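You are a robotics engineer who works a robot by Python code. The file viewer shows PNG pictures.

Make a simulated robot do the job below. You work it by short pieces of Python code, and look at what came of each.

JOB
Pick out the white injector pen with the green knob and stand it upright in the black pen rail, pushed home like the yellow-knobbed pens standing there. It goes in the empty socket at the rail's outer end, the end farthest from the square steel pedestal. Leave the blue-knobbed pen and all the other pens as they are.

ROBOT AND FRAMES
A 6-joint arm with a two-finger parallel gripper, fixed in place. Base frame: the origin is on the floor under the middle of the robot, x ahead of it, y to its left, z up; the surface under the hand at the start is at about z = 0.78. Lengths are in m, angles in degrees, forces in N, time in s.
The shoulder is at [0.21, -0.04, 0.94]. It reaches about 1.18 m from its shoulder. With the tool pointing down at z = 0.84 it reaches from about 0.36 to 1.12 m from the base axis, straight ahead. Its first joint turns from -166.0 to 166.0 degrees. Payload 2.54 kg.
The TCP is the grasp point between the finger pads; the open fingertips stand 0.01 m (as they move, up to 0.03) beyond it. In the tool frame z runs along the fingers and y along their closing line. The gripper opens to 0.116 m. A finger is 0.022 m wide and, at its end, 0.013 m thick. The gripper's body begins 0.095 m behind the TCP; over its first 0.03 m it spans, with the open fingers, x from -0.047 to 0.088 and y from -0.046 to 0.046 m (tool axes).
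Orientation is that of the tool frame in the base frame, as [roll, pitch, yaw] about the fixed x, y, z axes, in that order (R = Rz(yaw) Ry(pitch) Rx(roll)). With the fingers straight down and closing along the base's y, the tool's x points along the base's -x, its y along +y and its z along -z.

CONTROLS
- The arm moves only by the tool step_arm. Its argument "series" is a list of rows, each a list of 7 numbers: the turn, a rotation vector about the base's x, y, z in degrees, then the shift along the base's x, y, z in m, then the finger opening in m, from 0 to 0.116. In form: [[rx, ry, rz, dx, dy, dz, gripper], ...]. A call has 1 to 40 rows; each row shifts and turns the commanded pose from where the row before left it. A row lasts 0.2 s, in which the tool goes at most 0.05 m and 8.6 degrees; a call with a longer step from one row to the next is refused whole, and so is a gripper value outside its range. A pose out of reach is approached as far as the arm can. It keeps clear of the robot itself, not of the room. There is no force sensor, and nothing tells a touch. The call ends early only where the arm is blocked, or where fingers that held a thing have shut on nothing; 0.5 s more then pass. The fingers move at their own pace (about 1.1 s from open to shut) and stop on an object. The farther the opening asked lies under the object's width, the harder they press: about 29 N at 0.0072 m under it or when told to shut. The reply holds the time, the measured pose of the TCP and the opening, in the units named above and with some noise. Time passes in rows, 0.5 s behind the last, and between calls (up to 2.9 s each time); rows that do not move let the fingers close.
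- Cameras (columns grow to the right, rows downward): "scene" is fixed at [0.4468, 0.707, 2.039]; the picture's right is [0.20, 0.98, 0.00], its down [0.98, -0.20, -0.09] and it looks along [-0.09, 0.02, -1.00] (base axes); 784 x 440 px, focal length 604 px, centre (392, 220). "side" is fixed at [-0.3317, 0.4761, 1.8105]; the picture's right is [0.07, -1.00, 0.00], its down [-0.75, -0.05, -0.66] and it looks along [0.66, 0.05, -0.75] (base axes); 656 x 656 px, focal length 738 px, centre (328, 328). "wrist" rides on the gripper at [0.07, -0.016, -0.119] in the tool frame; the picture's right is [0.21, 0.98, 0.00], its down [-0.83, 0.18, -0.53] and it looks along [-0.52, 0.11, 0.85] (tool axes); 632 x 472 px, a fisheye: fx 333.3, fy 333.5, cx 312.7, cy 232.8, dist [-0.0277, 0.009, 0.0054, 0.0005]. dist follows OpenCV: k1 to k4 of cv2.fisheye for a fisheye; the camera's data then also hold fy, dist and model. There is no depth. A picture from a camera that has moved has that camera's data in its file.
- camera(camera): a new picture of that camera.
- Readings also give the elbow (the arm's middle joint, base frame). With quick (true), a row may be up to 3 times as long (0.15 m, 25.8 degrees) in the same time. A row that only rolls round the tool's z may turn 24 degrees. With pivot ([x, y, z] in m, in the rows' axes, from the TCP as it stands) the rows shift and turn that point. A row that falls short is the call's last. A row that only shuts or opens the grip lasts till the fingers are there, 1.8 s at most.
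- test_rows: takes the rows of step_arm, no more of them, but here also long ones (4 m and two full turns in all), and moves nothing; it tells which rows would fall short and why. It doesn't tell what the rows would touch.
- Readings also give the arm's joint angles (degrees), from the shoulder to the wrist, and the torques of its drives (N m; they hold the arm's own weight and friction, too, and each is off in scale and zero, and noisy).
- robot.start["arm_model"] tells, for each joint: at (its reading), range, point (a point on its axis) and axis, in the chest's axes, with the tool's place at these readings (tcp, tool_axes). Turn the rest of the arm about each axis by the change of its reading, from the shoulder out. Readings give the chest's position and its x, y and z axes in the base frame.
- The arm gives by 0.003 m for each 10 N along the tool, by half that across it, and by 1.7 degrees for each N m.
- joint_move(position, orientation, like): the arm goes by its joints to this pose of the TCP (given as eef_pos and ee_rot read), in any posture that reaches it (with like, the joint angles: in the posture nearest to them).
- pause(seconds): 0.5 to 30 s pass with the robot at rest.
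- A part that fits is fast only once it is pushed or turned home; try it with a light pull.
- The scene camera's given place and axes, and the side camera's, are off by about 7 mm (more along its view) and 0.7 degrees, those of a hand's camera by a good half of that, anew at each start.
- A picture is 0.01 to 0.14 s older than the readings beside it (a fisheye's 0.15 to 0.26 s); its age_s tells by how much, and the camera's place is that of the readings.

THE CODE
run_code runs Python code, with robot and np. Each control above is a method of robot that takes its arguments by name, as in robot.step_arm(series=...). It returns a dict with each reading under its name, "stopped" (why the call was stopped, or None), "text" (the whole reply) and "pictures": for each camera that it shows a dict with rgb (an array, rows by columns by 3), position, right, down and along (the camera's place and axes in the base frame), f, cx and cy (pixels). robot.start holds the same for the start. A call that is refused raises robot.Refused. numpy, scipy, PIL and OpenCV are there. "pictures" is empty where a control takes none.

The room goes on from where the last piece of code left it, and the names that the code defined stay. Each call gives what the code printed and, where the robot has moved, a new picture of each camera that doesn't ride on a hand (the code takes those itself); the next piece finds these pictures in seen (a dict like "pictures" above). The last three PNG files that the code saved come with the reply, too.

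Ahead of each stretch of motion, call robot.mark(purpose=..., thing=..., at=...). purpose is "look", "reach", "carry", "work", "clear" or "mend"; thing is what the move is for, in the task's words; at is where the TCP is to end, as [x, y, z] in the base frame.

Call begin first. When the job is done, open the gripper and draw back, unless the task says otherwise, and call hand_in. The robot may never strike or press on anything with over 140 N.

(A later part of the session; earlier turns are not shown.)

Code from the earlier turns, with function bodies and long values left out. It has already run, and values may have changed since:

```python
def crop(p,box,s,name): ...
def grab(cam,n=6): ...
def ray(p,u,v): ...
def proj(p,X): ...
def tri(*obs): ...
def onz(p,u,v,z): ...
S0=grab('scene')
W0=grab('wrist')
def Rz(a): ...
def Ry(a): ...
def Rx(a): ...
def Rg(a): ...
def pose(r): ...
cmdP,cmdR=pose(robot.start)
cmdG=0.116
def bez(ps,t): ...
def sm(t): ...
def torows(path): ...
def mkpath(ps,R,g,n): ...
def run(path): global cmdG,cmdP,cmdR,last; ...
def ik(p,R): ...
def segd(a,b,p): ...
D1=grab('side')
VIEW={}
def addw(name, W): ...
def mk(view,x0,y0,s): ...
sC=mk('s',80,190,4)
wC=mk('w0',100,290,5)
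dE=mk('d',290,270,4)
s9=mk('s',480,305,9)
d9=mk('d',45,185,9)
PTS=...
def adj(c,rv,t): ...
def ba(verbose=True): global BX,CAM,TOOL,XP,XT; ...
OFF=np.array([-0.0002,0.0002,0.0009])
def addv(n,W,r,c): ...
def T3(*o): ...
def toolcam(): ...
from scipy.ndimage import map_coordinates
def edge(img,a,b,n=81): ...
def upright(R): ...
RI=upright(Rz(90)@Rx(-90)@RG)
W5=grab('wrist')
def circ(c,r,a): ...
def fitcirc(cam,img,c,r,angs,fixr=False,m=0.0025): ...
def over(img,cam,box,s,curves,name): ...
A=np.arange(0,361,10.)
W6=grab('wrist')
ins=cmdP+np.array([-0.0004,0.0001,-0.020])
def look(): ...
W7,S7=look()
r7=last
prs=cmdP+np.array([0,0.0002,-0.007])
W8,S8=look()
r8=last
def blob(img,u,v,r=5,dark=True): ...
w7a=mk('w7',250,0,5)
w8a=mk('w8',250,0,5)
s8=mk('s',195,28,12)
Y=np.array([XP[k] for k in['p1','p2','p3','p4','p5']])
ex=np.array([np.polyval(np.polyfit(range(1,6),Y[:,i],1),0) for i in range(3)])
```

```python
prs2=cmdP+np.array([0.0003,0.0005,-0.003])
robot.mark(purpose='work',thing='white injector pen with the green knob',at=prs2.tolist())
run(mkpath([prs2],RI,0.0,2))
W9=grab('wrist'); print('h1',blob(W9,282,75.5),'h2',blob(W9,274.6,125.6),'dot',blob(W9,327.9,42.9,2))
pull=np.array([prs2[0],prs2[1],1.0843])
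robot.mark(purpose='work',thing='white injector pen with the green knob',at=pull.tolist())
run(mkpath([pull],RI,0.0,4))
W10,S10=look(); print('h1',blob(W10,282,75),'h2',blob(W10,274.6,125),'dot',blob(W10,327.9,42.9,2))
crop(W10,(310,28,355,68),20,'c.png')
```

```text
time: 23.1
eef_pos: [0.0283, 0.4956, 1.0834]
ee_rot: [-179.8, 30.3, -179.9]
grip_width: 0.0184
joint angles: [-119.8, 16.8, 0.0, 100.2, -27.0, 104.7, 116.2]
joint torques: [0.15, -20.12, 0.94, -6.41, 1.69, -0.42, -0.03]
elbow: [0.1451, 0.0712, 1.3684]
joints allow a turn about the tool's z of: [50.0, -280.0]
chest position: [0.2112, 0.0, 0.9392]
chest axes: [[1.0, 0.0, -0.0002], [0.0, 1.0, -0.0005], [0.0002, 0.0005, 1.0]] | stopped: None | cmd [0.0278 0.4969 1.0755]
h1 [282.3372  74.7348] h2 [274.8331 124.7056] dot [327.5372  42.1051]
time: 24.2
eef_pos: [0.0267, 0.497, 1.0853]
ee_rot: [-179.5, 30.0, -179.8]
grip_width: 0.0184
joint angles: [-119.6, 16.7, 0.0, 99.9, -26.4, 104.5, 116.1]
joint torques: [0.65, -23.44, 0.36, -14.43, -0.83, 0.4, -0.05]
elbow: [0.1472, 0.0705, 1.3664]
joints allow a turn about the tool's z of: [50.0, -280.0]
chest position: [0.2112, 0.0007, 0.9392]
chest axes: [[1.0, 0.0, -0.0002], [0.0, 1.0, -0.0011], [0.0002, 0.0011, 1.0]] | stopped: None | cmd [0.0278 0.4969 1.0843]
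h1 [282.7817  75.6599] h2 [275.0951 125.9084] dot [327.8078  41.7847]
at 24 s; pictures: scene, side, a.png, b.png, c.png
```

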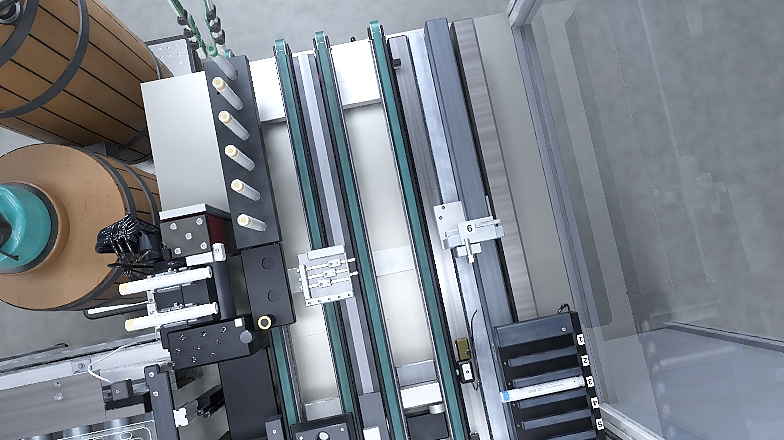

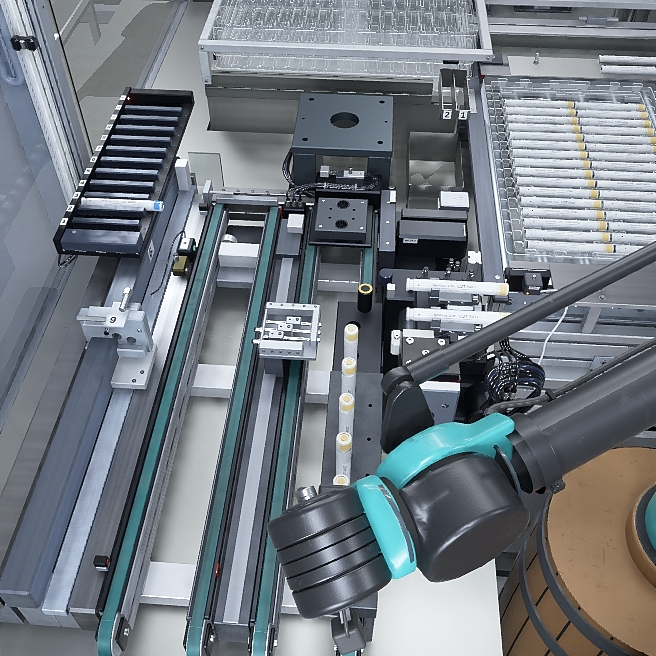

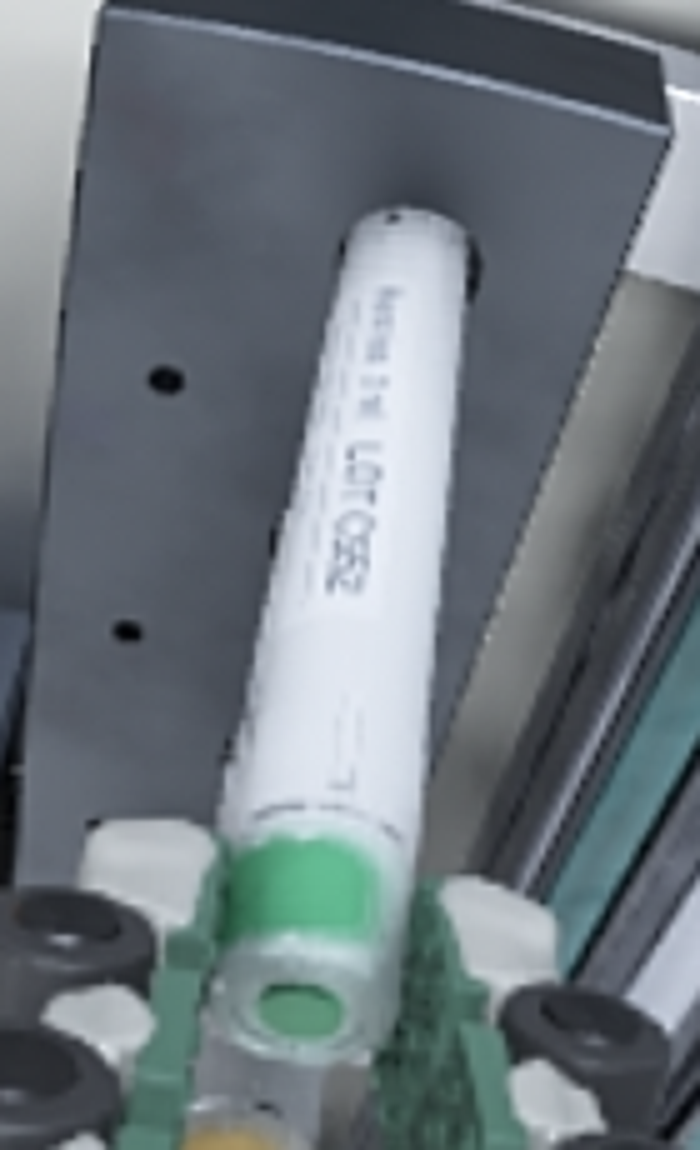

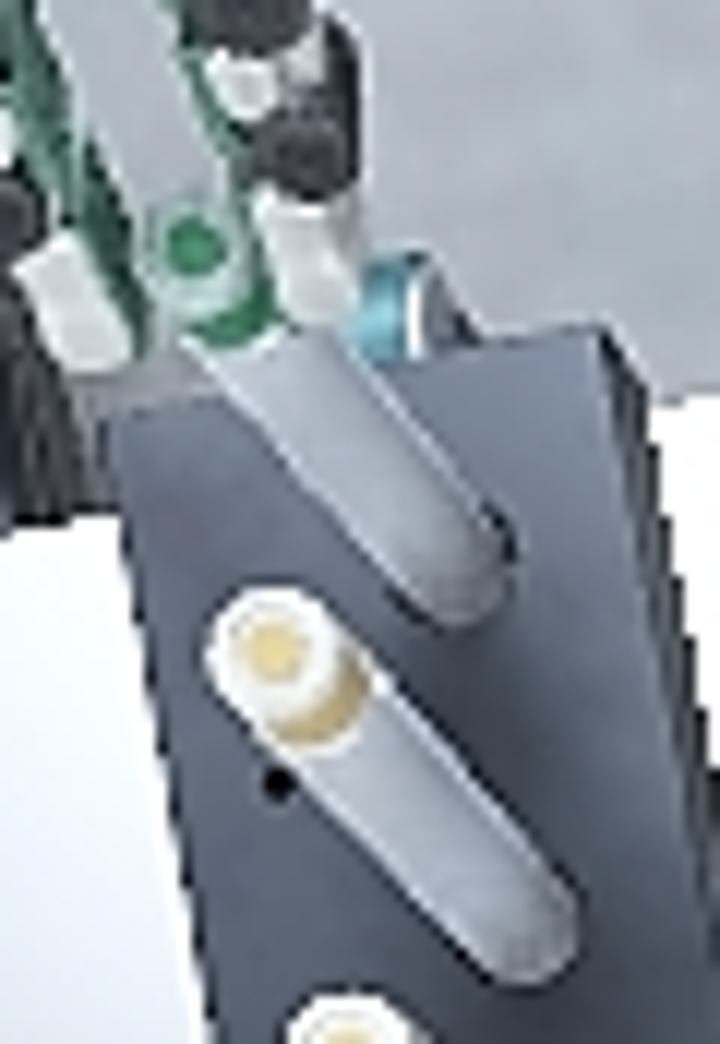

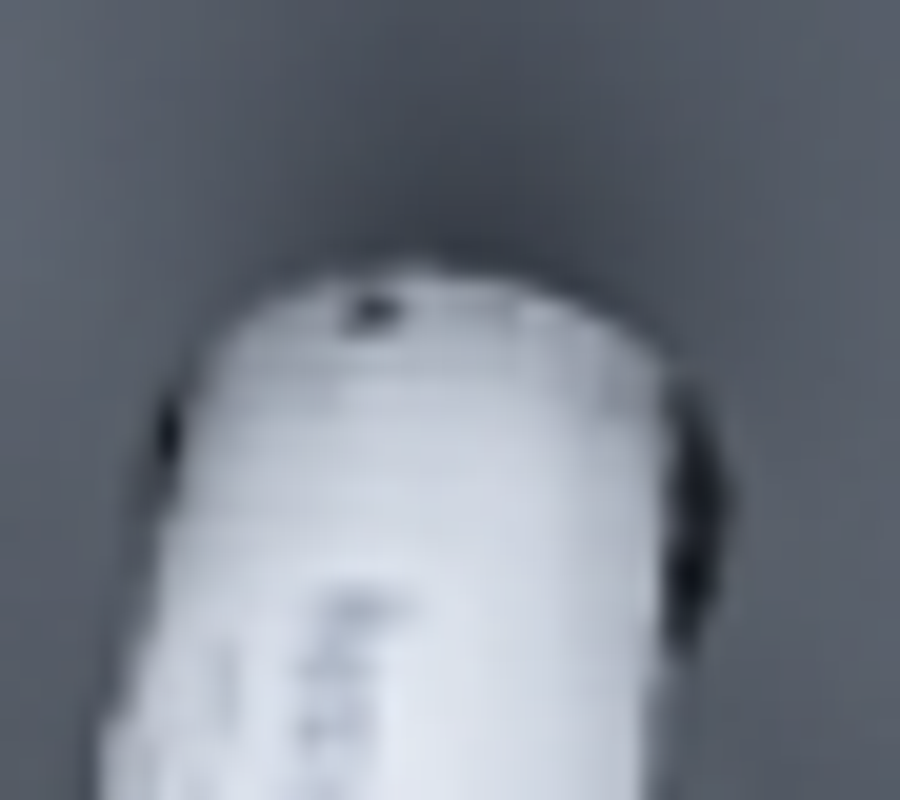

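```python
pull2=cmdP+[0,0,0.0022]
robot.mark(purpose='work',thing='white injector pen with the green knob',at=pull2.tolist())
run(mkpath([pull2],RI,0.0,2))
W11,S11=look(); print('h1',blob(W11,282,75),'h2',blob(W11,274.6,125),'dot',blob(W11,327.9,42.9,2))
crop(W11,(310,28,355,68),20,'c.png')
```

```text
time: 25.0
eef_pos: [0.0285, 0.4984, 1.0881]
ee_rot: [-179.5, 30.0, -179.8]
grip_width: 0.0184
joint angles: [-119.5, 16.7, 0.0, 99.5, -26.5, 104.5, 116.1]
joint torques: [0.69, -23.17, 0.97, -13.95, -0.87, 0.4, 0.04]
elbow: [0.1472, 0.0705, 1.3664]
joints allow a turn about the tool's z of: [50.0, -280.0]
chest position: [0.2112, 0.0007, 0.9392]
chest axes: [[1.0, 0.0, -0.0002], [0.0, 1.0, -0.0011], [0.0002, 0.0011, 1.0]] | stopped: None | cmd [0.0278 0.4969 1.0865]
h1 [282.6681  74.0621] h2 [274.9589 124.441 ] dot [328.3858  42.8071]
at 25 s; pictures: scene, side, a.png, b.png, c.png
```

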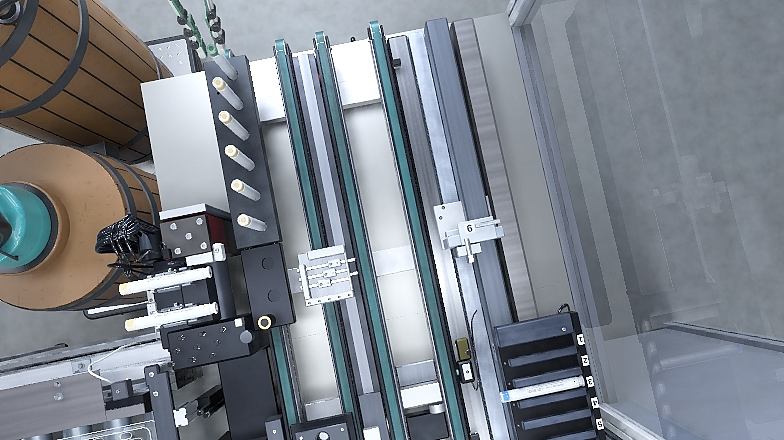

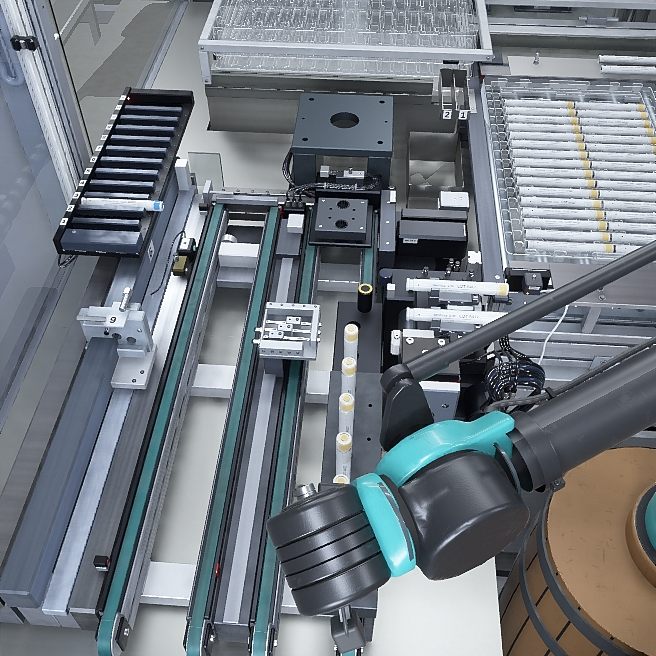

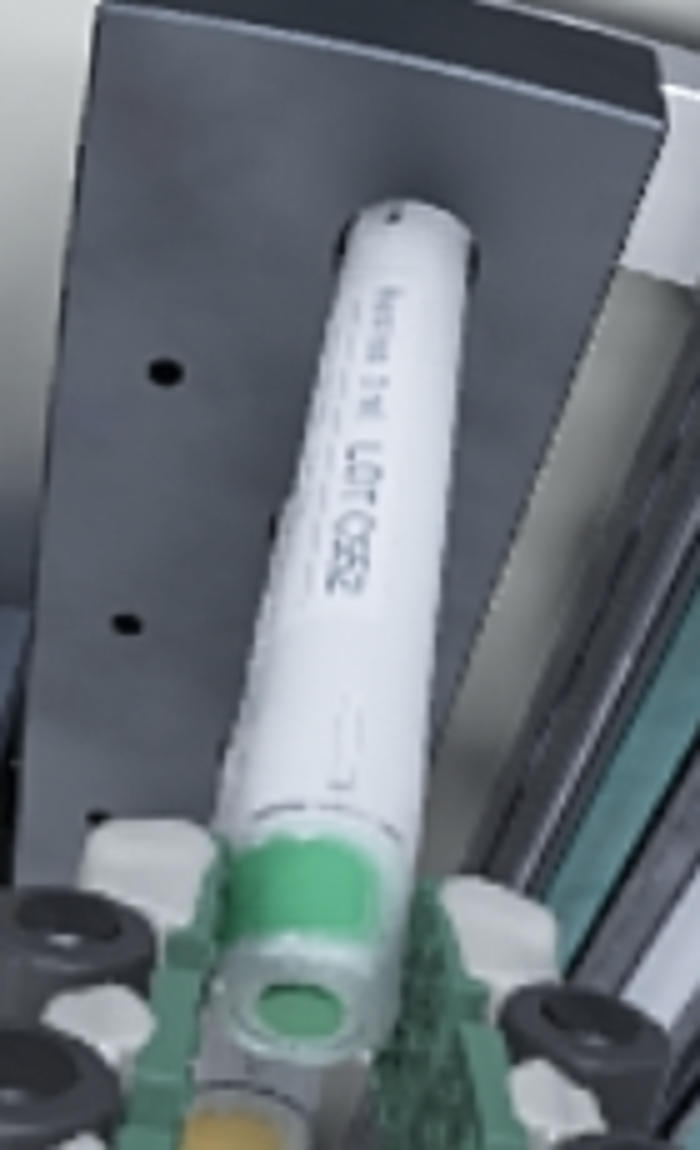

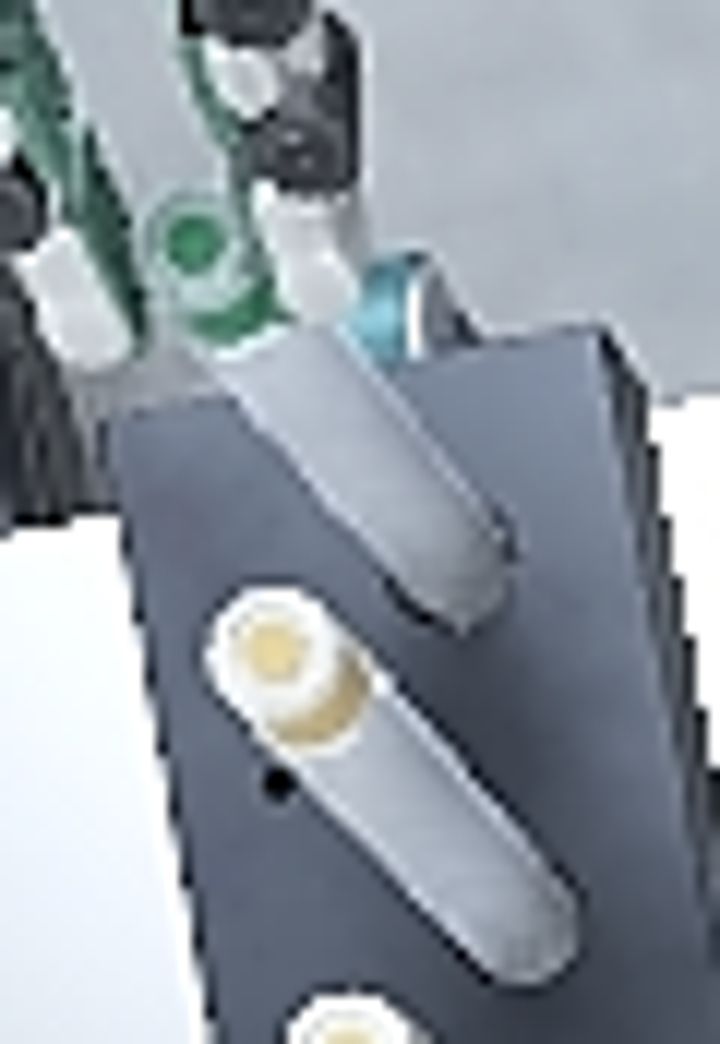

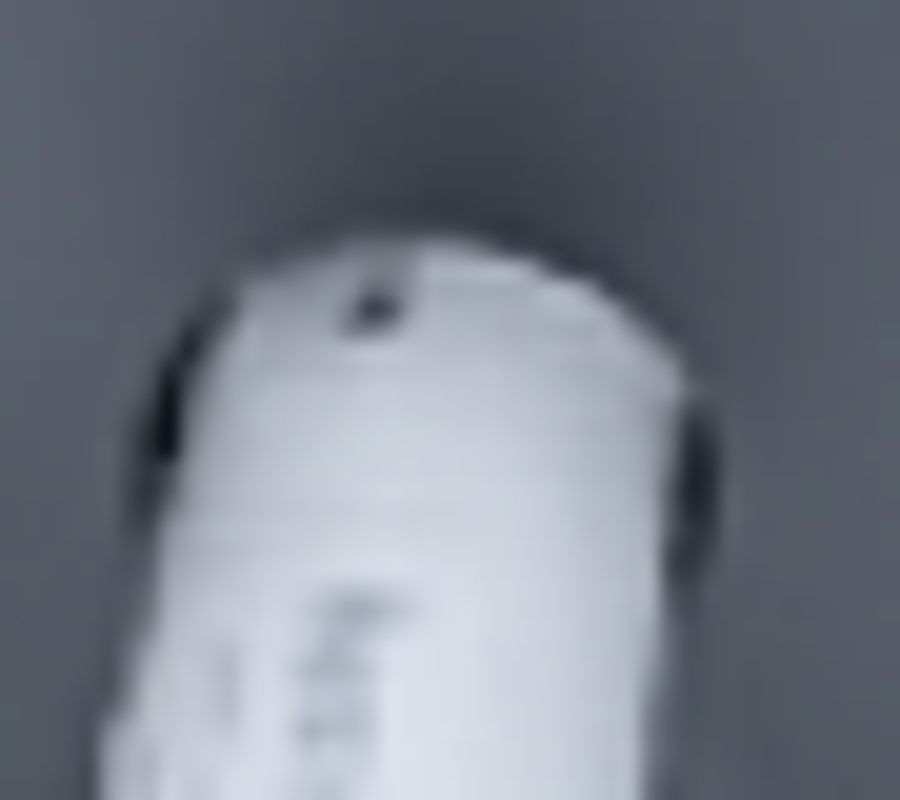

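```python
sk=XP['sock']
over(W5,CAM['w5'],(315,8,353,42),24,[(circ(sk,.0105,A),'yellow')]+[(circ(sk-[0,0,d],.0105,np.arange(-50,51,5.)),c) for d,c in[(.014,'red'),(.018,'lime'),(.022,'cyan')]],'a.png')
over(D1,CAM['d'],(324,566,350,592),32,[(circ(sk,.0105,A),'yellow')]+[(circ(sk-[0,0,d],.0105,np.arange(-50,51,5.)),c) for d,c in[(.014,'red'),(.018,'lime'),(.022,'cyan')]],'b.png')
for n,I in(('w5',W5),('d',D1),('s',S0)):
    g=I['rgb'].mean(2); ds=np.arange(.008,.028,.001); o=0 if n[0]=='w' else .5; a0=207 if n=='s' else 0
    v=[map_coordinates(g,(proj(CAM[n],circ(sk-[0,0,d],.0105,a0+np.arange(-35,36,5.)))-o).T[::-1],order=1).mean() for d in ds]; print(n,dict(zip((ds*1000).round().astype(int).tolist(),np.round(v).tolist())))
# pen length from the lying pens
for nm,k,t in[('lp1',[sC(160,400),wC(110,308),dE(889,196)],[sC(524,327),wC(622,425),dE(466,176)]),('lp2',[sC(183,543),wC(152,420),dE(876,77)],[sC(550,471),wC(615,528),dE(466,58)])]:
    print(nm,np.linalg.norm(T3(*k)[0]-T3(*t)[0]))
print('blue',np.linalg.norm(XP['bk']-T3(s9(936,680),d9(328,146))[0]),'stand-out',XP['p1'][2]-sk[2])
```

```text
w5 {8: 26.0, 9: 26.0, 10: 26.0, 11: 25.0, 12: 25.0, 13: 24.0, 14: 25.0, 15: 26.0, 16: 29.0, 17: 31.0, 18: 33.0, 19: 35.0, 20: 36.0, 21: 37.0, 22: 38.0, 23: 39.0, 24: 41.0, 25: 43.0, 26: 45.0, 27: 47.0}
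d {8: 36.0, 9: 36.0, 10: 36.0, 11: 36.0, 12: 36.0, 13: 35.0, 14: 35.0, 15: 34.0, 16: 33.0, 17: 33.0, 18: 34.0, 19: 36.0, 20: 38.0, 21: 40.0, 22: 41.0, 23: 42.0, 24: 43.0, 25: 44.0, 26: 45.0, 27: 46.0}
s {8: 22.0, 9: 23.0, 10: 25.0, 11: 26.0, 12: 27.0, 13: 29.0, 14: 30.0, 15: 33.0, 16: 37.0, 17: 41.0, 18: 46.0, 19: 50.0, 20: 54.0, 21: 56.0, 22: 57.0, 23: 58.0, 24: 57.0, 25: 57.0, 26: 57.0, 27: 57.0}
lp1 0.151623382111127
lp2 0.1512505961471669
blue 0.15010341463485516 stand-out 0.1319635770824985
at 25 s; pictures: a.png, b.png
```

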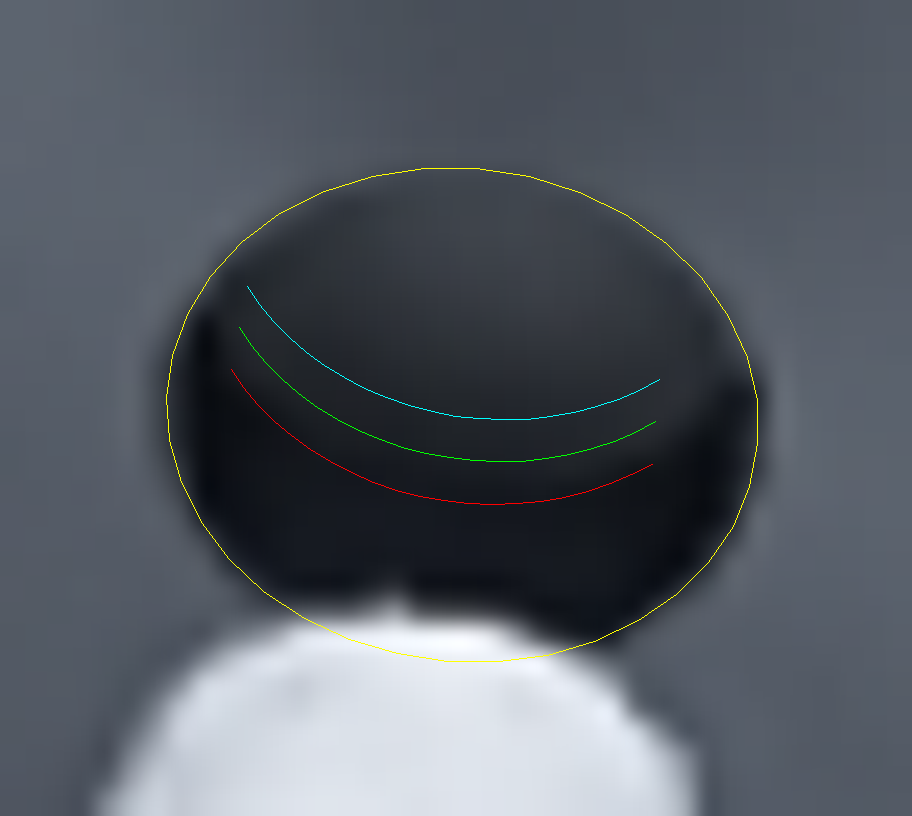

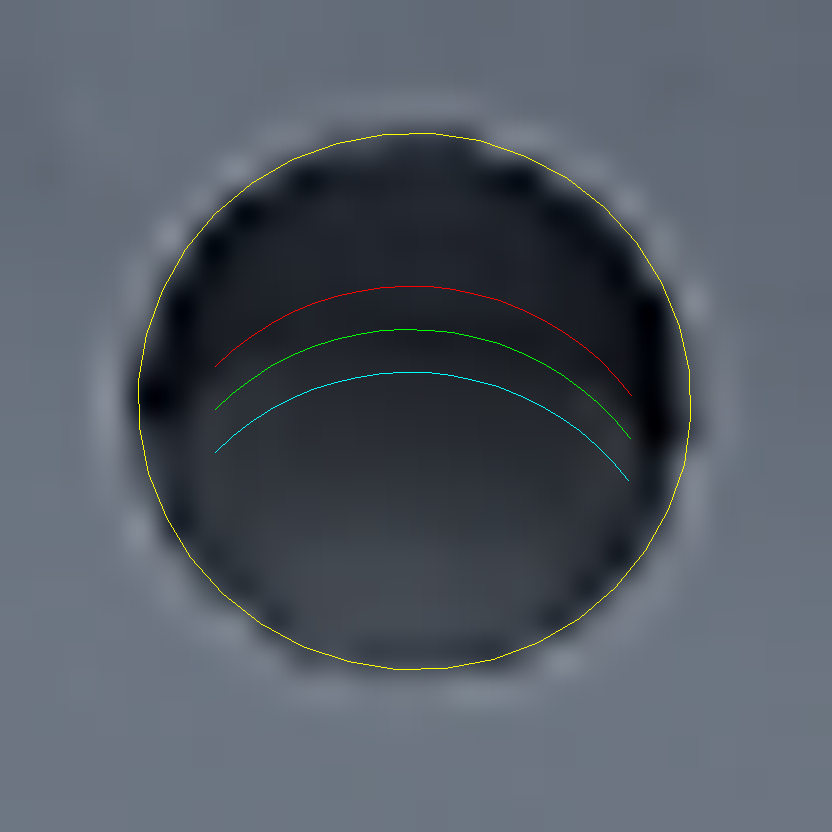

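```python
clr=np.array([0.0276,0.4964,1.1045])
robot.mark(purpose='work',thing='white injector pen with the green knob',at=clr.tolist())
run(mkpath([clr],RI,0.0,4))
W12=grab('wrist');S12=grab('scene',10)
print('h1',blob(W12,286.5,60.5),'before',blob(W6,286.5,60.5),'dot',blob(W12,327.9,42.9,2),blob(W6,327.9,42.9,2))
print('socket',fitcirc(CAM['w6'],W12,XP['sock']+[0,0,.001],0.0105,np.arange(95,256,8.),True,m=.0012))
print('tip',fitcirc(CAM['w6'],W12,[0.0382,0.4969,0.9424],0.0093,np.arange(95,266,10.)))
crop(W12,(280,0,380,80),12,'a.png')
crop(S12,(195,28,255,115),12,'b.png')
```

```text
time: 26.1
eef_pos: [0.0274, 0.4962, 1.1048]
ee_rot: [-179.5, 30.0, -179.8]
grip_width: 0.0184
joint angles: [-119.6, 16.3, 0.0, 97.0, -26.5, 104.5, 116.1]
joint torques: [0.14, -22.82, 0.54, -13.69, -1.02, 0.57, 0.04]
elbow: [0.1467, 0.0674, 1.3659]
joints allow a turn about the tool's z of: [50.0, -280.0]
chest position: [0.2112, 0.0007, 0.9392]
chest axes: [[1.0, 0.0, -0.0002], [0.0, 1.0, -0.0011], [0.0002, 0.0011, 1.0]] | stopped: None | cmd [0.0276 0.4964 1.1045]
h1 [287.2069  62.8719] before [286.7129  60.2325] dot [328.3704  43.156 ] [327.7613  43.176 ]
socket (array([0.0393, 0.498 , 0.9361]), np.float64(0.0105), np.float64(0.55))
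tip (array([0.0378, 0.4976, 0.9424]), np.float64(0.00944), np.float64(0.122))
at 26 s; pictures: scene, side, a.png, b.png
```

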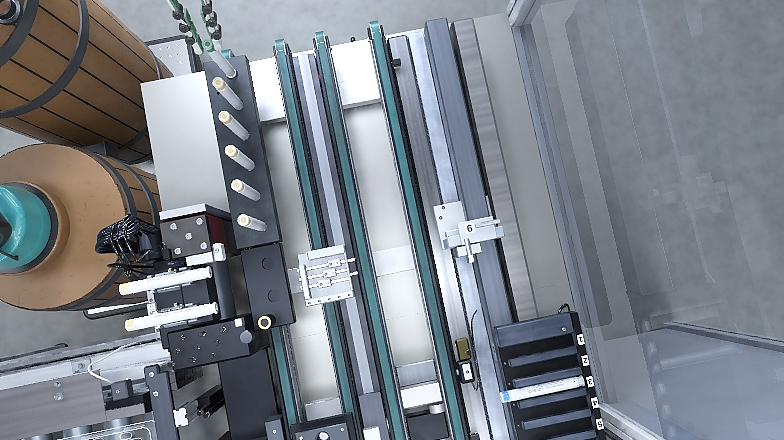

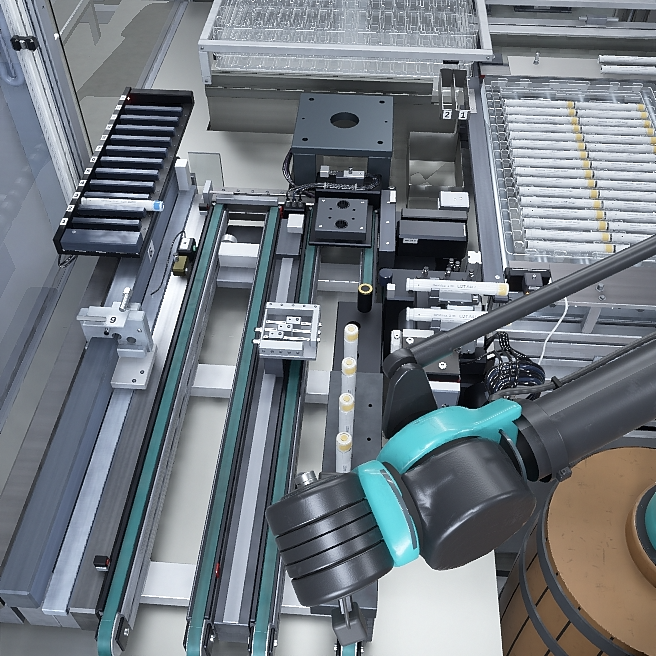

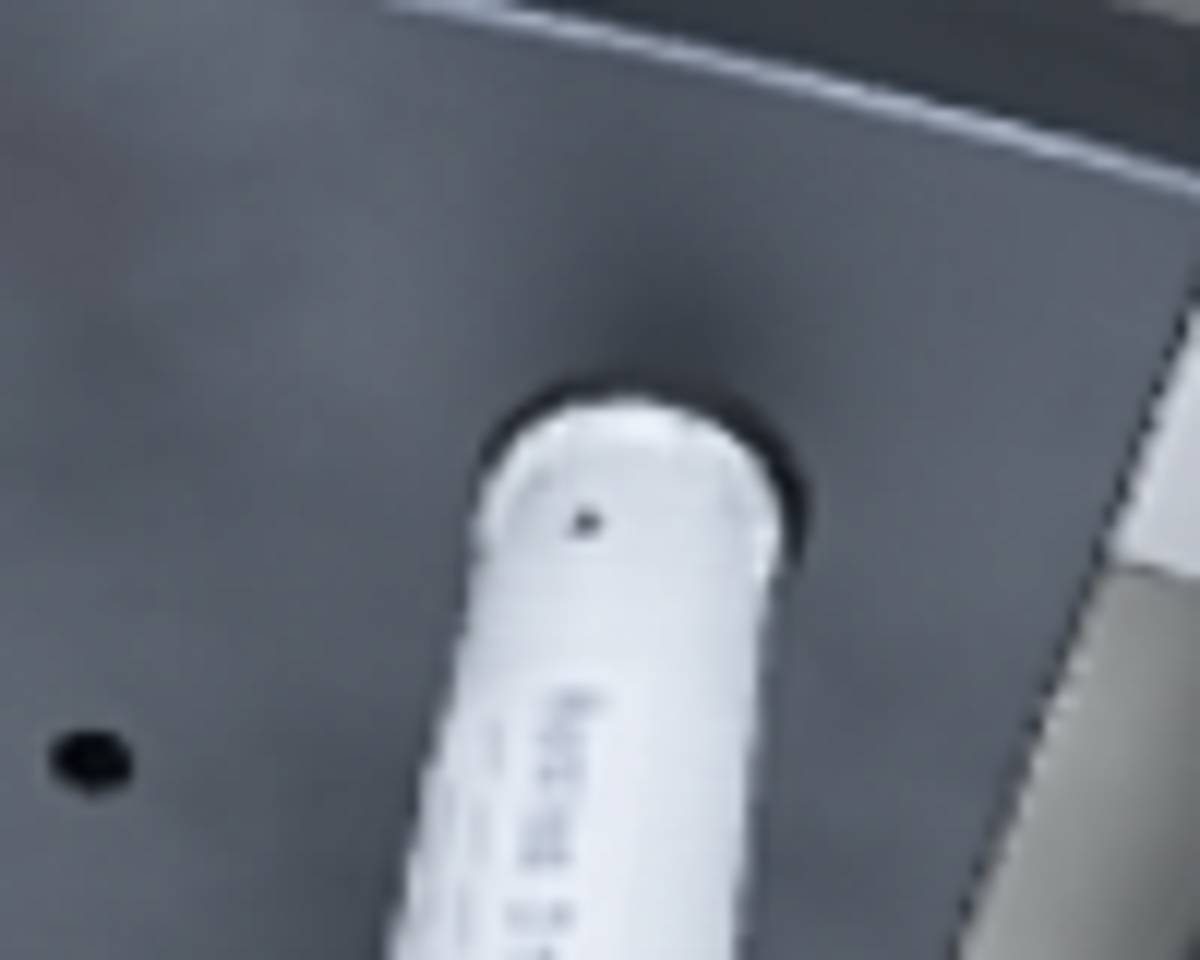

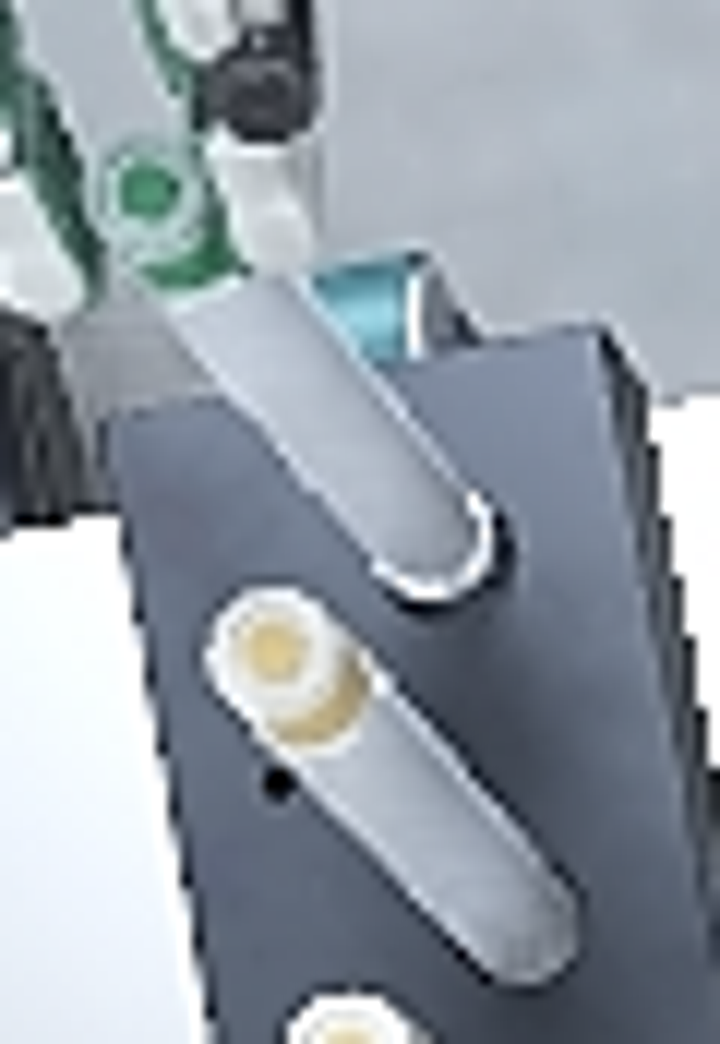

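```python
mid=np.array([0.0286,0.4967,1.095])
home=np.array([0.0283,0.4968,1.0708])
robot.mark(purpose='work',thing='white injector pen with the green knob',at=[0.0283,0.4968,1.083])
r=run(mkpath([mid+[0,0,0.009],mid],RI,0.0,4))
if r['joint torques'][3]<-13.0:
    run(mkpath([home],RI,0.0,8))
W13,S13=look(); print('h1',blob(W13,282,75),'h2',blob(W13,274.6,125),'dot',blob(W13,327.9,42.9,2))
crop(W13,(310,28,355,68),20,'c.png')
```

```text
time: 27.2
eef_pos: [0.0307, 0.4954, 1.0964]
ee_rot: [-179.5, 30.0, -179.8]
grip_width: 0.0184
joint angles: [-119.5, 16.3, 0.0, 98.4, -26.5, 104.4, 116.0]
joint torques: [0.09, -22.67, 0.4, -14.5, -0.85, 0.45, 0.07]
elbow: [0.1456, 0.07, 1.3678]
joints allow a turn about the tool's z of: [50.0, -280.0]
chest position: [0.2112, 0.0007, 0.9392]
chest axes: [[1.0, 0.0, -0.0002], [0.0, 1.0, -0.0011], [0.0002, 0.0011, 1.0]] | stopped: None | cmd [0.0286 0.4967 1.095 ]
time: 29.3
eef_pos: [0.0281, 0.4954, 1.0826]
ee_rot: [-179.9, 30.7, -180.0]
grip_width: 0.0184
joint angles: [-119.8, 16.9, 0.0, 100.6, -27.2, 104.8, 116.2]
joint torques: [0.38, -19.86, 0.59, -3.28, 2.81, -0.97, 0.03]
elbow: [0.143, 0.0718, 1.3646]
joints allow a turn about the tool's z of: [50.0, -280.0]
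chest position: [0.2105, 0.0004, 0.9388]
chest axes: [[1.0, 0.0, -0.0002], [0.0, 1.0, -0.0001], [0.0002, 0.0001, 1.0]] | stopped: None | cmd [0.0283 0.4968 1.0708]
h1 [282.9569  75.7774] h2 [275.3241 125.879 ] dot [327.6593  42.1446]
at 29 s; pictures: scene, side, a.png, b.png, c.png
```

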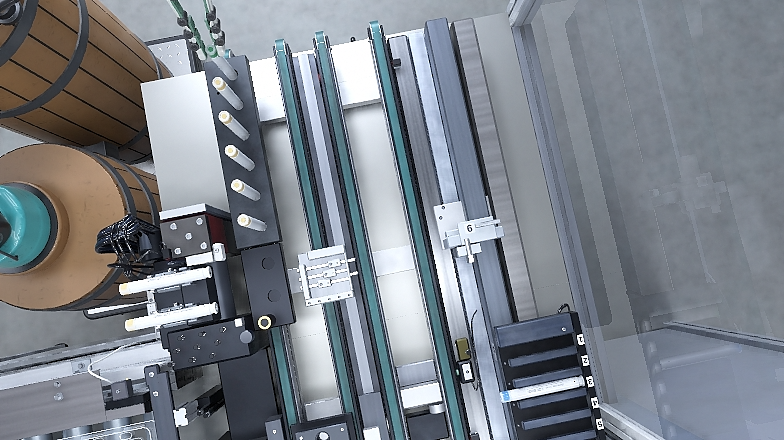

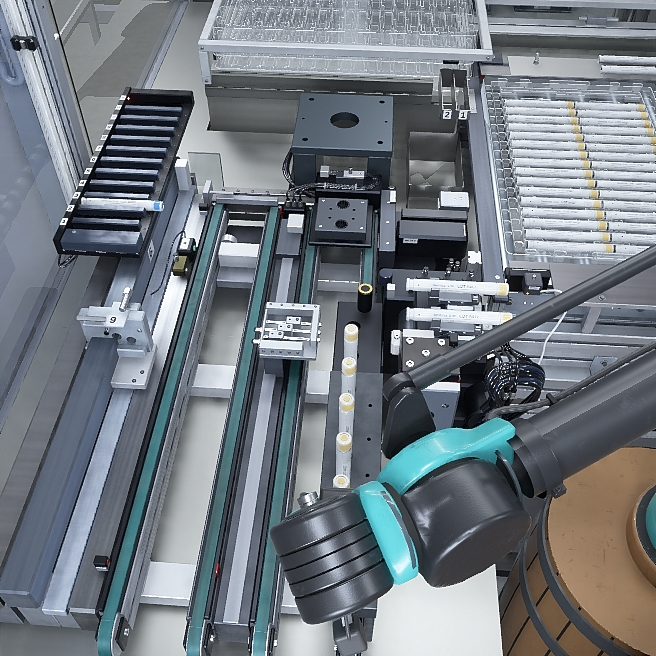

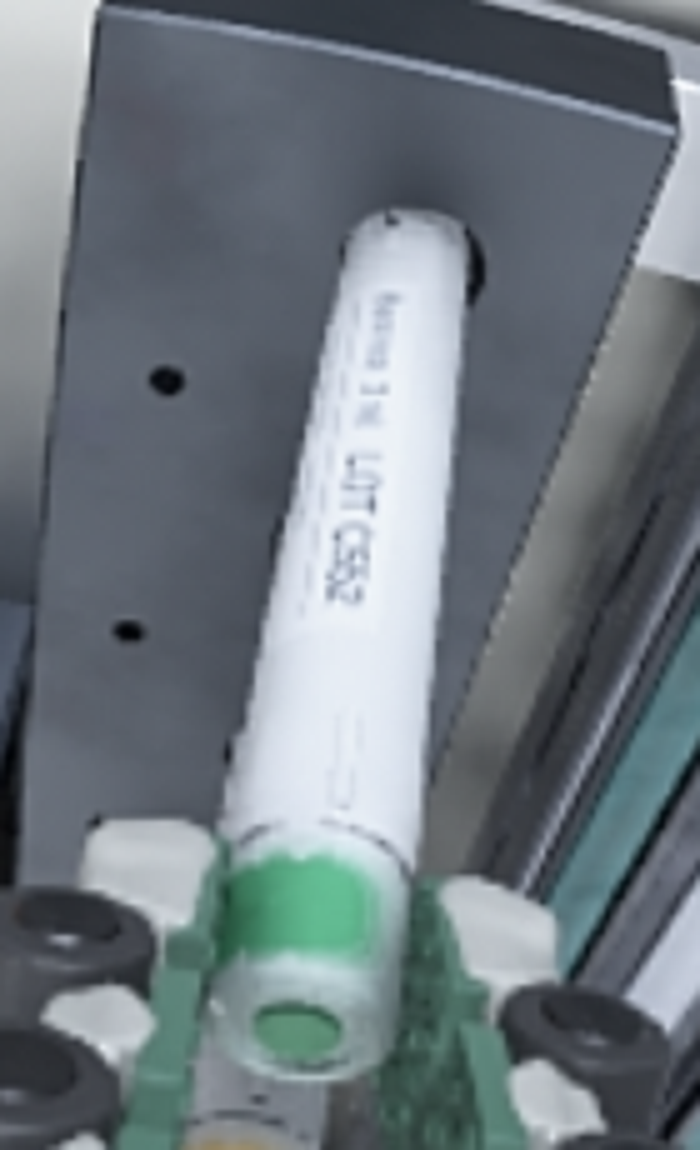

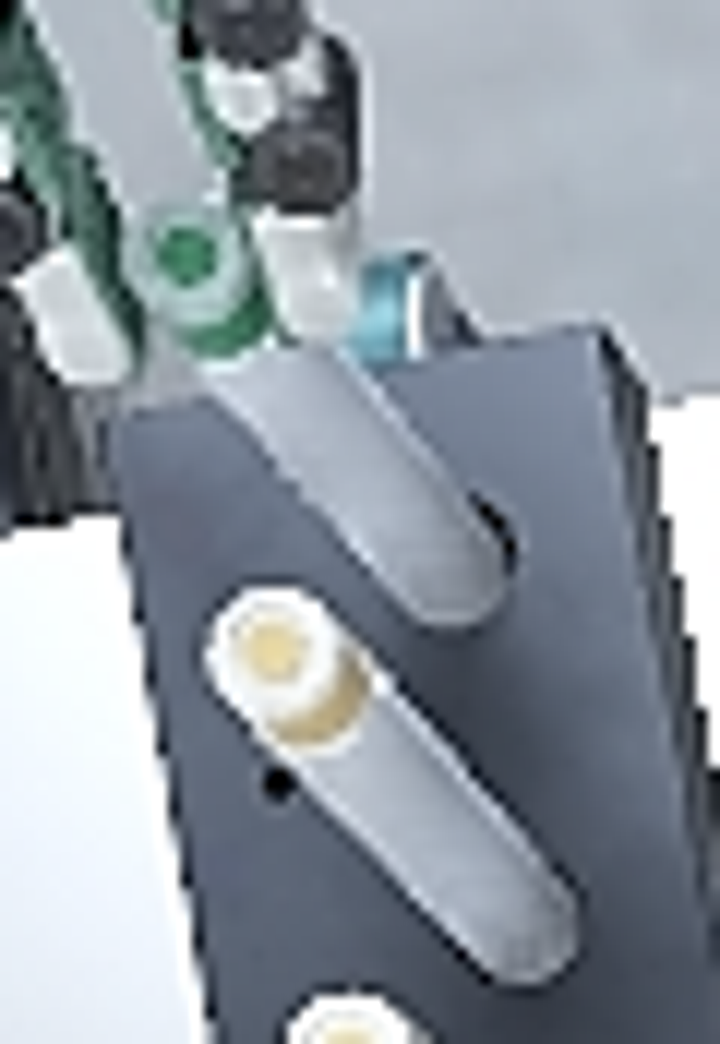

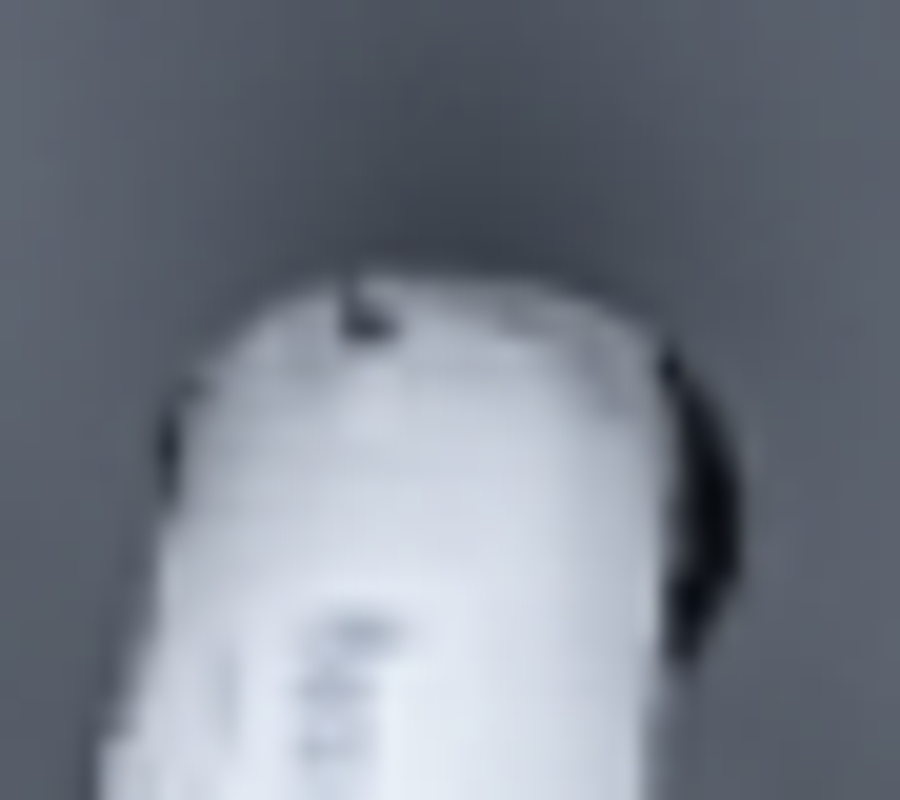

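```python
neu=np.array([0.0270,0.4970,1.0812])
robot.mark(purpose='work',thing='white injector pen with the green knob',at=neu.tolist())
run(mkpath([neu],RI,0.0,5))
W14,S14=look(); print('h1',blob(W14,282,77),'h2',blob(W14,274.6,127),'dot',blob(W14,327.9,43.9,2))
crop(W14,(310,28,355,68),20,'c.png')
```

```text
time: 30.5
eef_pos: [0.0283, 0.4961, 1.0816]
ee_rot: [-179.4, 30.0, -179.8]
grip_width: 0.0184
joint angles: [-119.7, 16.8, 0.0, 100.3, -26.6, 104.6, 116.1]
joint torques: [0.0, -22.96, 0.44, -13.5, -0.53, 0.17, 0.02]
elbow: [0.143, 0.0718, 1.3646]
joints allow a turn about the tool's z of: [50.0, -280.0]
chest position: [0.2102, 0.0003, 0.939]
chest axes: [[1.0, 0.0, -0.0002], [0.0, 1.0, -0.0011], [0.0002, 0.0011, 1.0]] | stopped: None | cmd [0.027  0.497  1.0812]
h1 [282.9053  76.2777] h2 [275.1872 126.6595] dot [327.8318  43.6007]
at 30 s; pictures: scene, side, a.png, b.png, c.png
```

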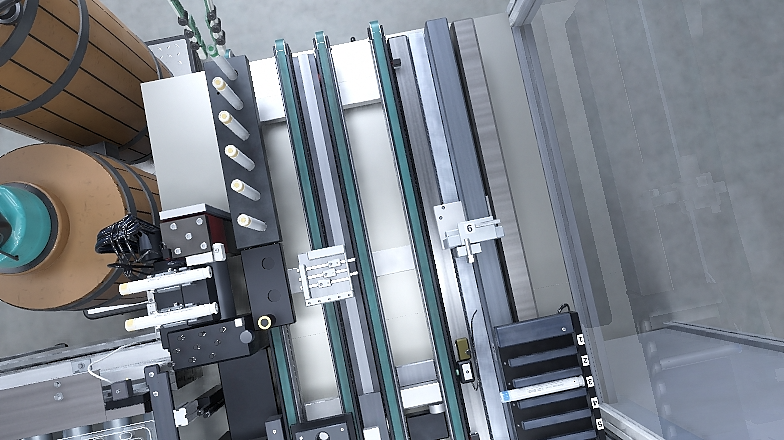

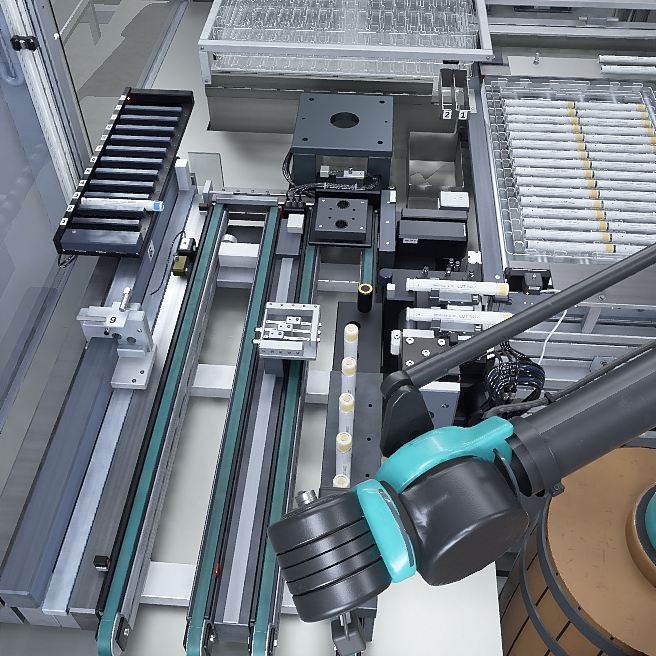

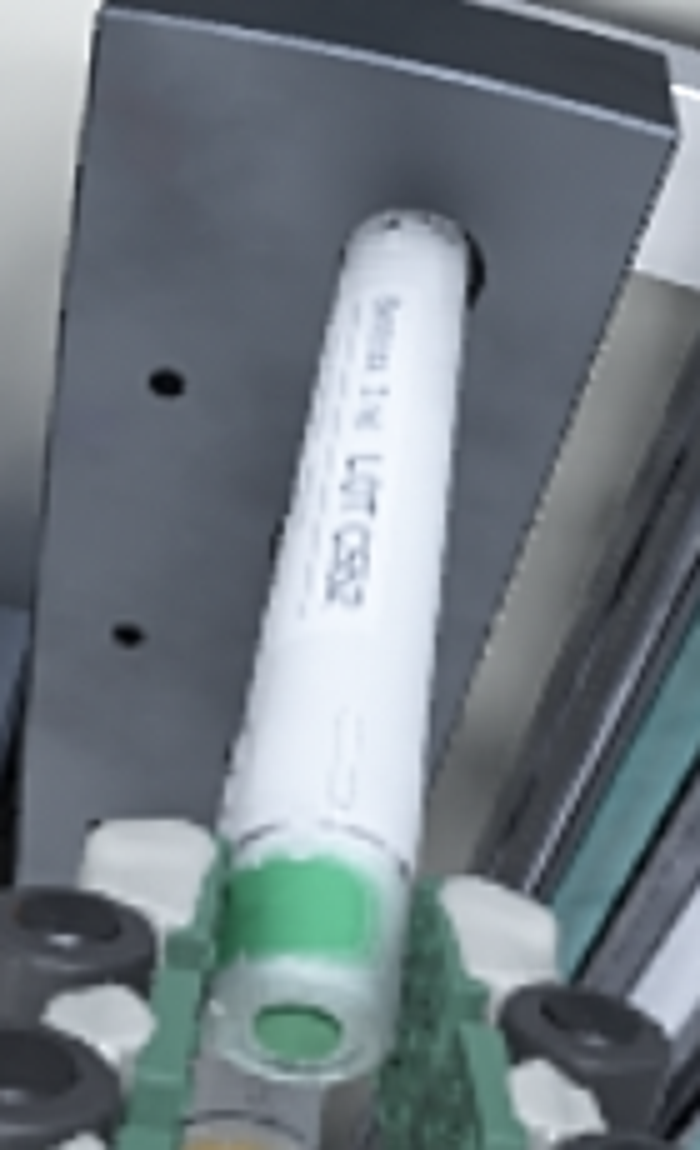

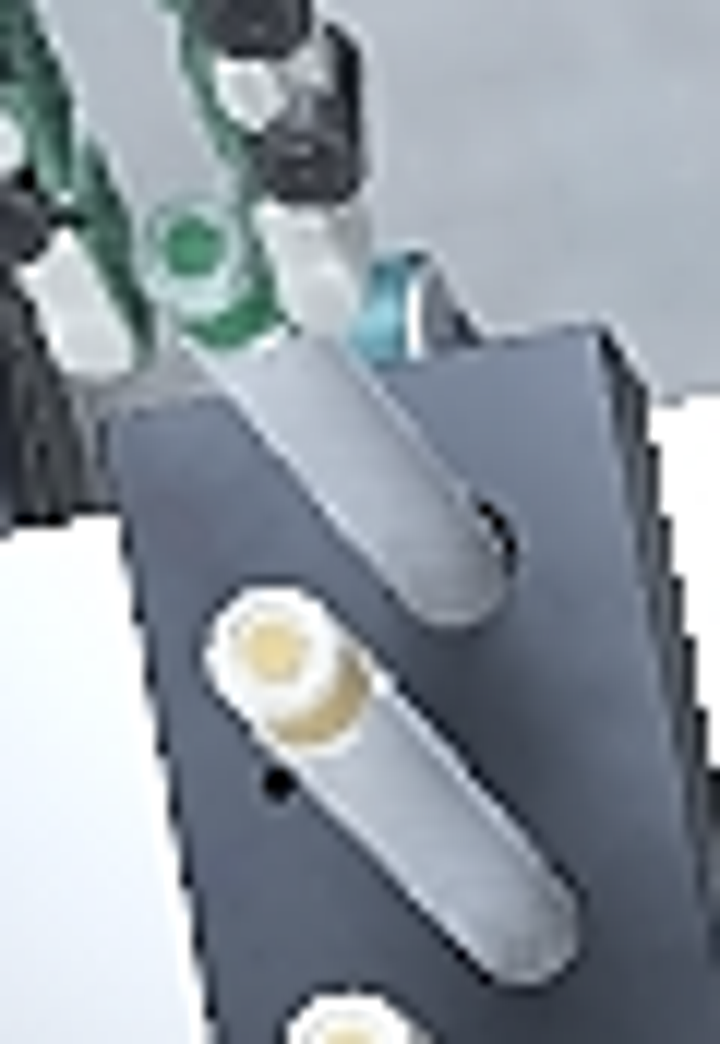

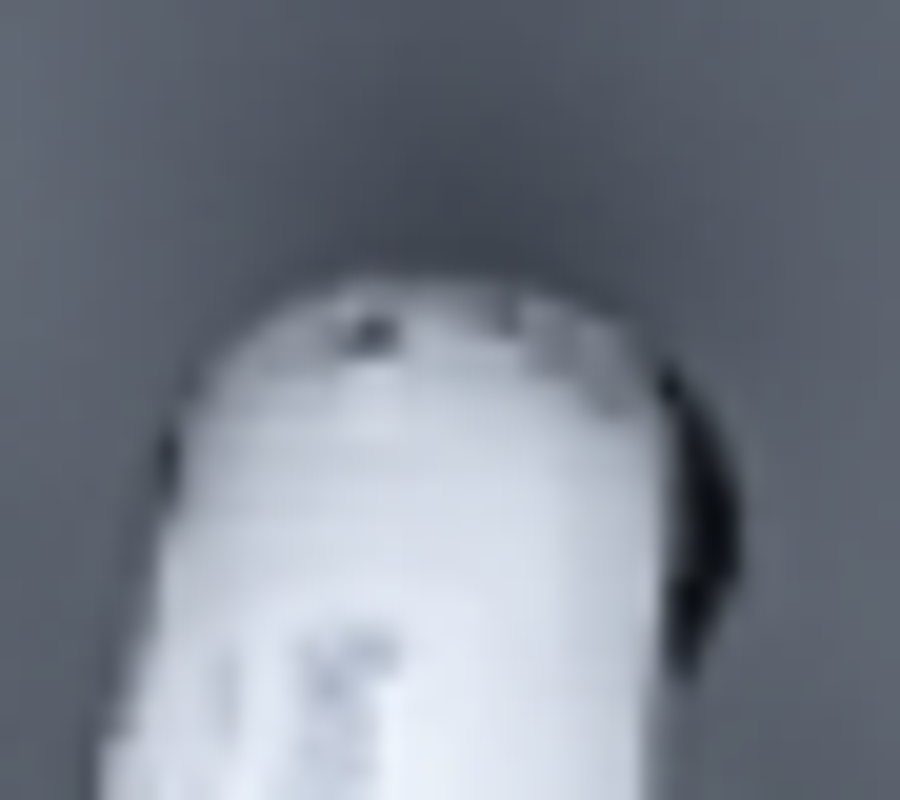

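```python
away=np.array([-0.01,0.42,1.18])
robot.mark(purpose='clear',thing='white injector pen with the green knob',at=away.tolist())
path=[(cmdP,RI,0.05)]
g0=cmdG; cmdG=0.05
path+=mkpath([cmdP-0.05*RI[:,2],cmdP-0.09*RI[:,2],away],RI,0.116,10); cmdG=g0
run(path)
W15=grab('wrist');S15=grab('scene',10);D15=grab('side',10); r15=last
crop(W15,(0,0,632,472),2,'a.png'); crop(S15,(170,30,330,260),5,'b.png'); crop(D15,(280,400,440,640),5,'c.png')
```

```text
time: 33.8
eef_pos: [-0.0095, 0.4192, 1.1813]
ee_rot: [-179.6, 30.0, -179.8]
grip_width: 0.1142
joint angles: [-126.7, 10.1, 0.0, 87.6, -24.6, 107.5, 122.8]
joint torques: [0.15, -20.08, 0.73, -14.01, -0.79, 0.62, 0.09]
elbow: [0.1641, 0.0203, 1.3784]
joints allow a turn about the tool's z of: [50.0, -290.0]
chest position: [0.2102, 0.0002, 0.939]
chest axes: [[1.0, 0.0, -0.0002], [0.0, 1.0, -0.0009], [0.0002, 0.0009, 1.0]] | stopped: None | cmd [-0.01  0.42  1.18]
at 34 s; pictures: scene, side, a.png, b.png, c.png
```

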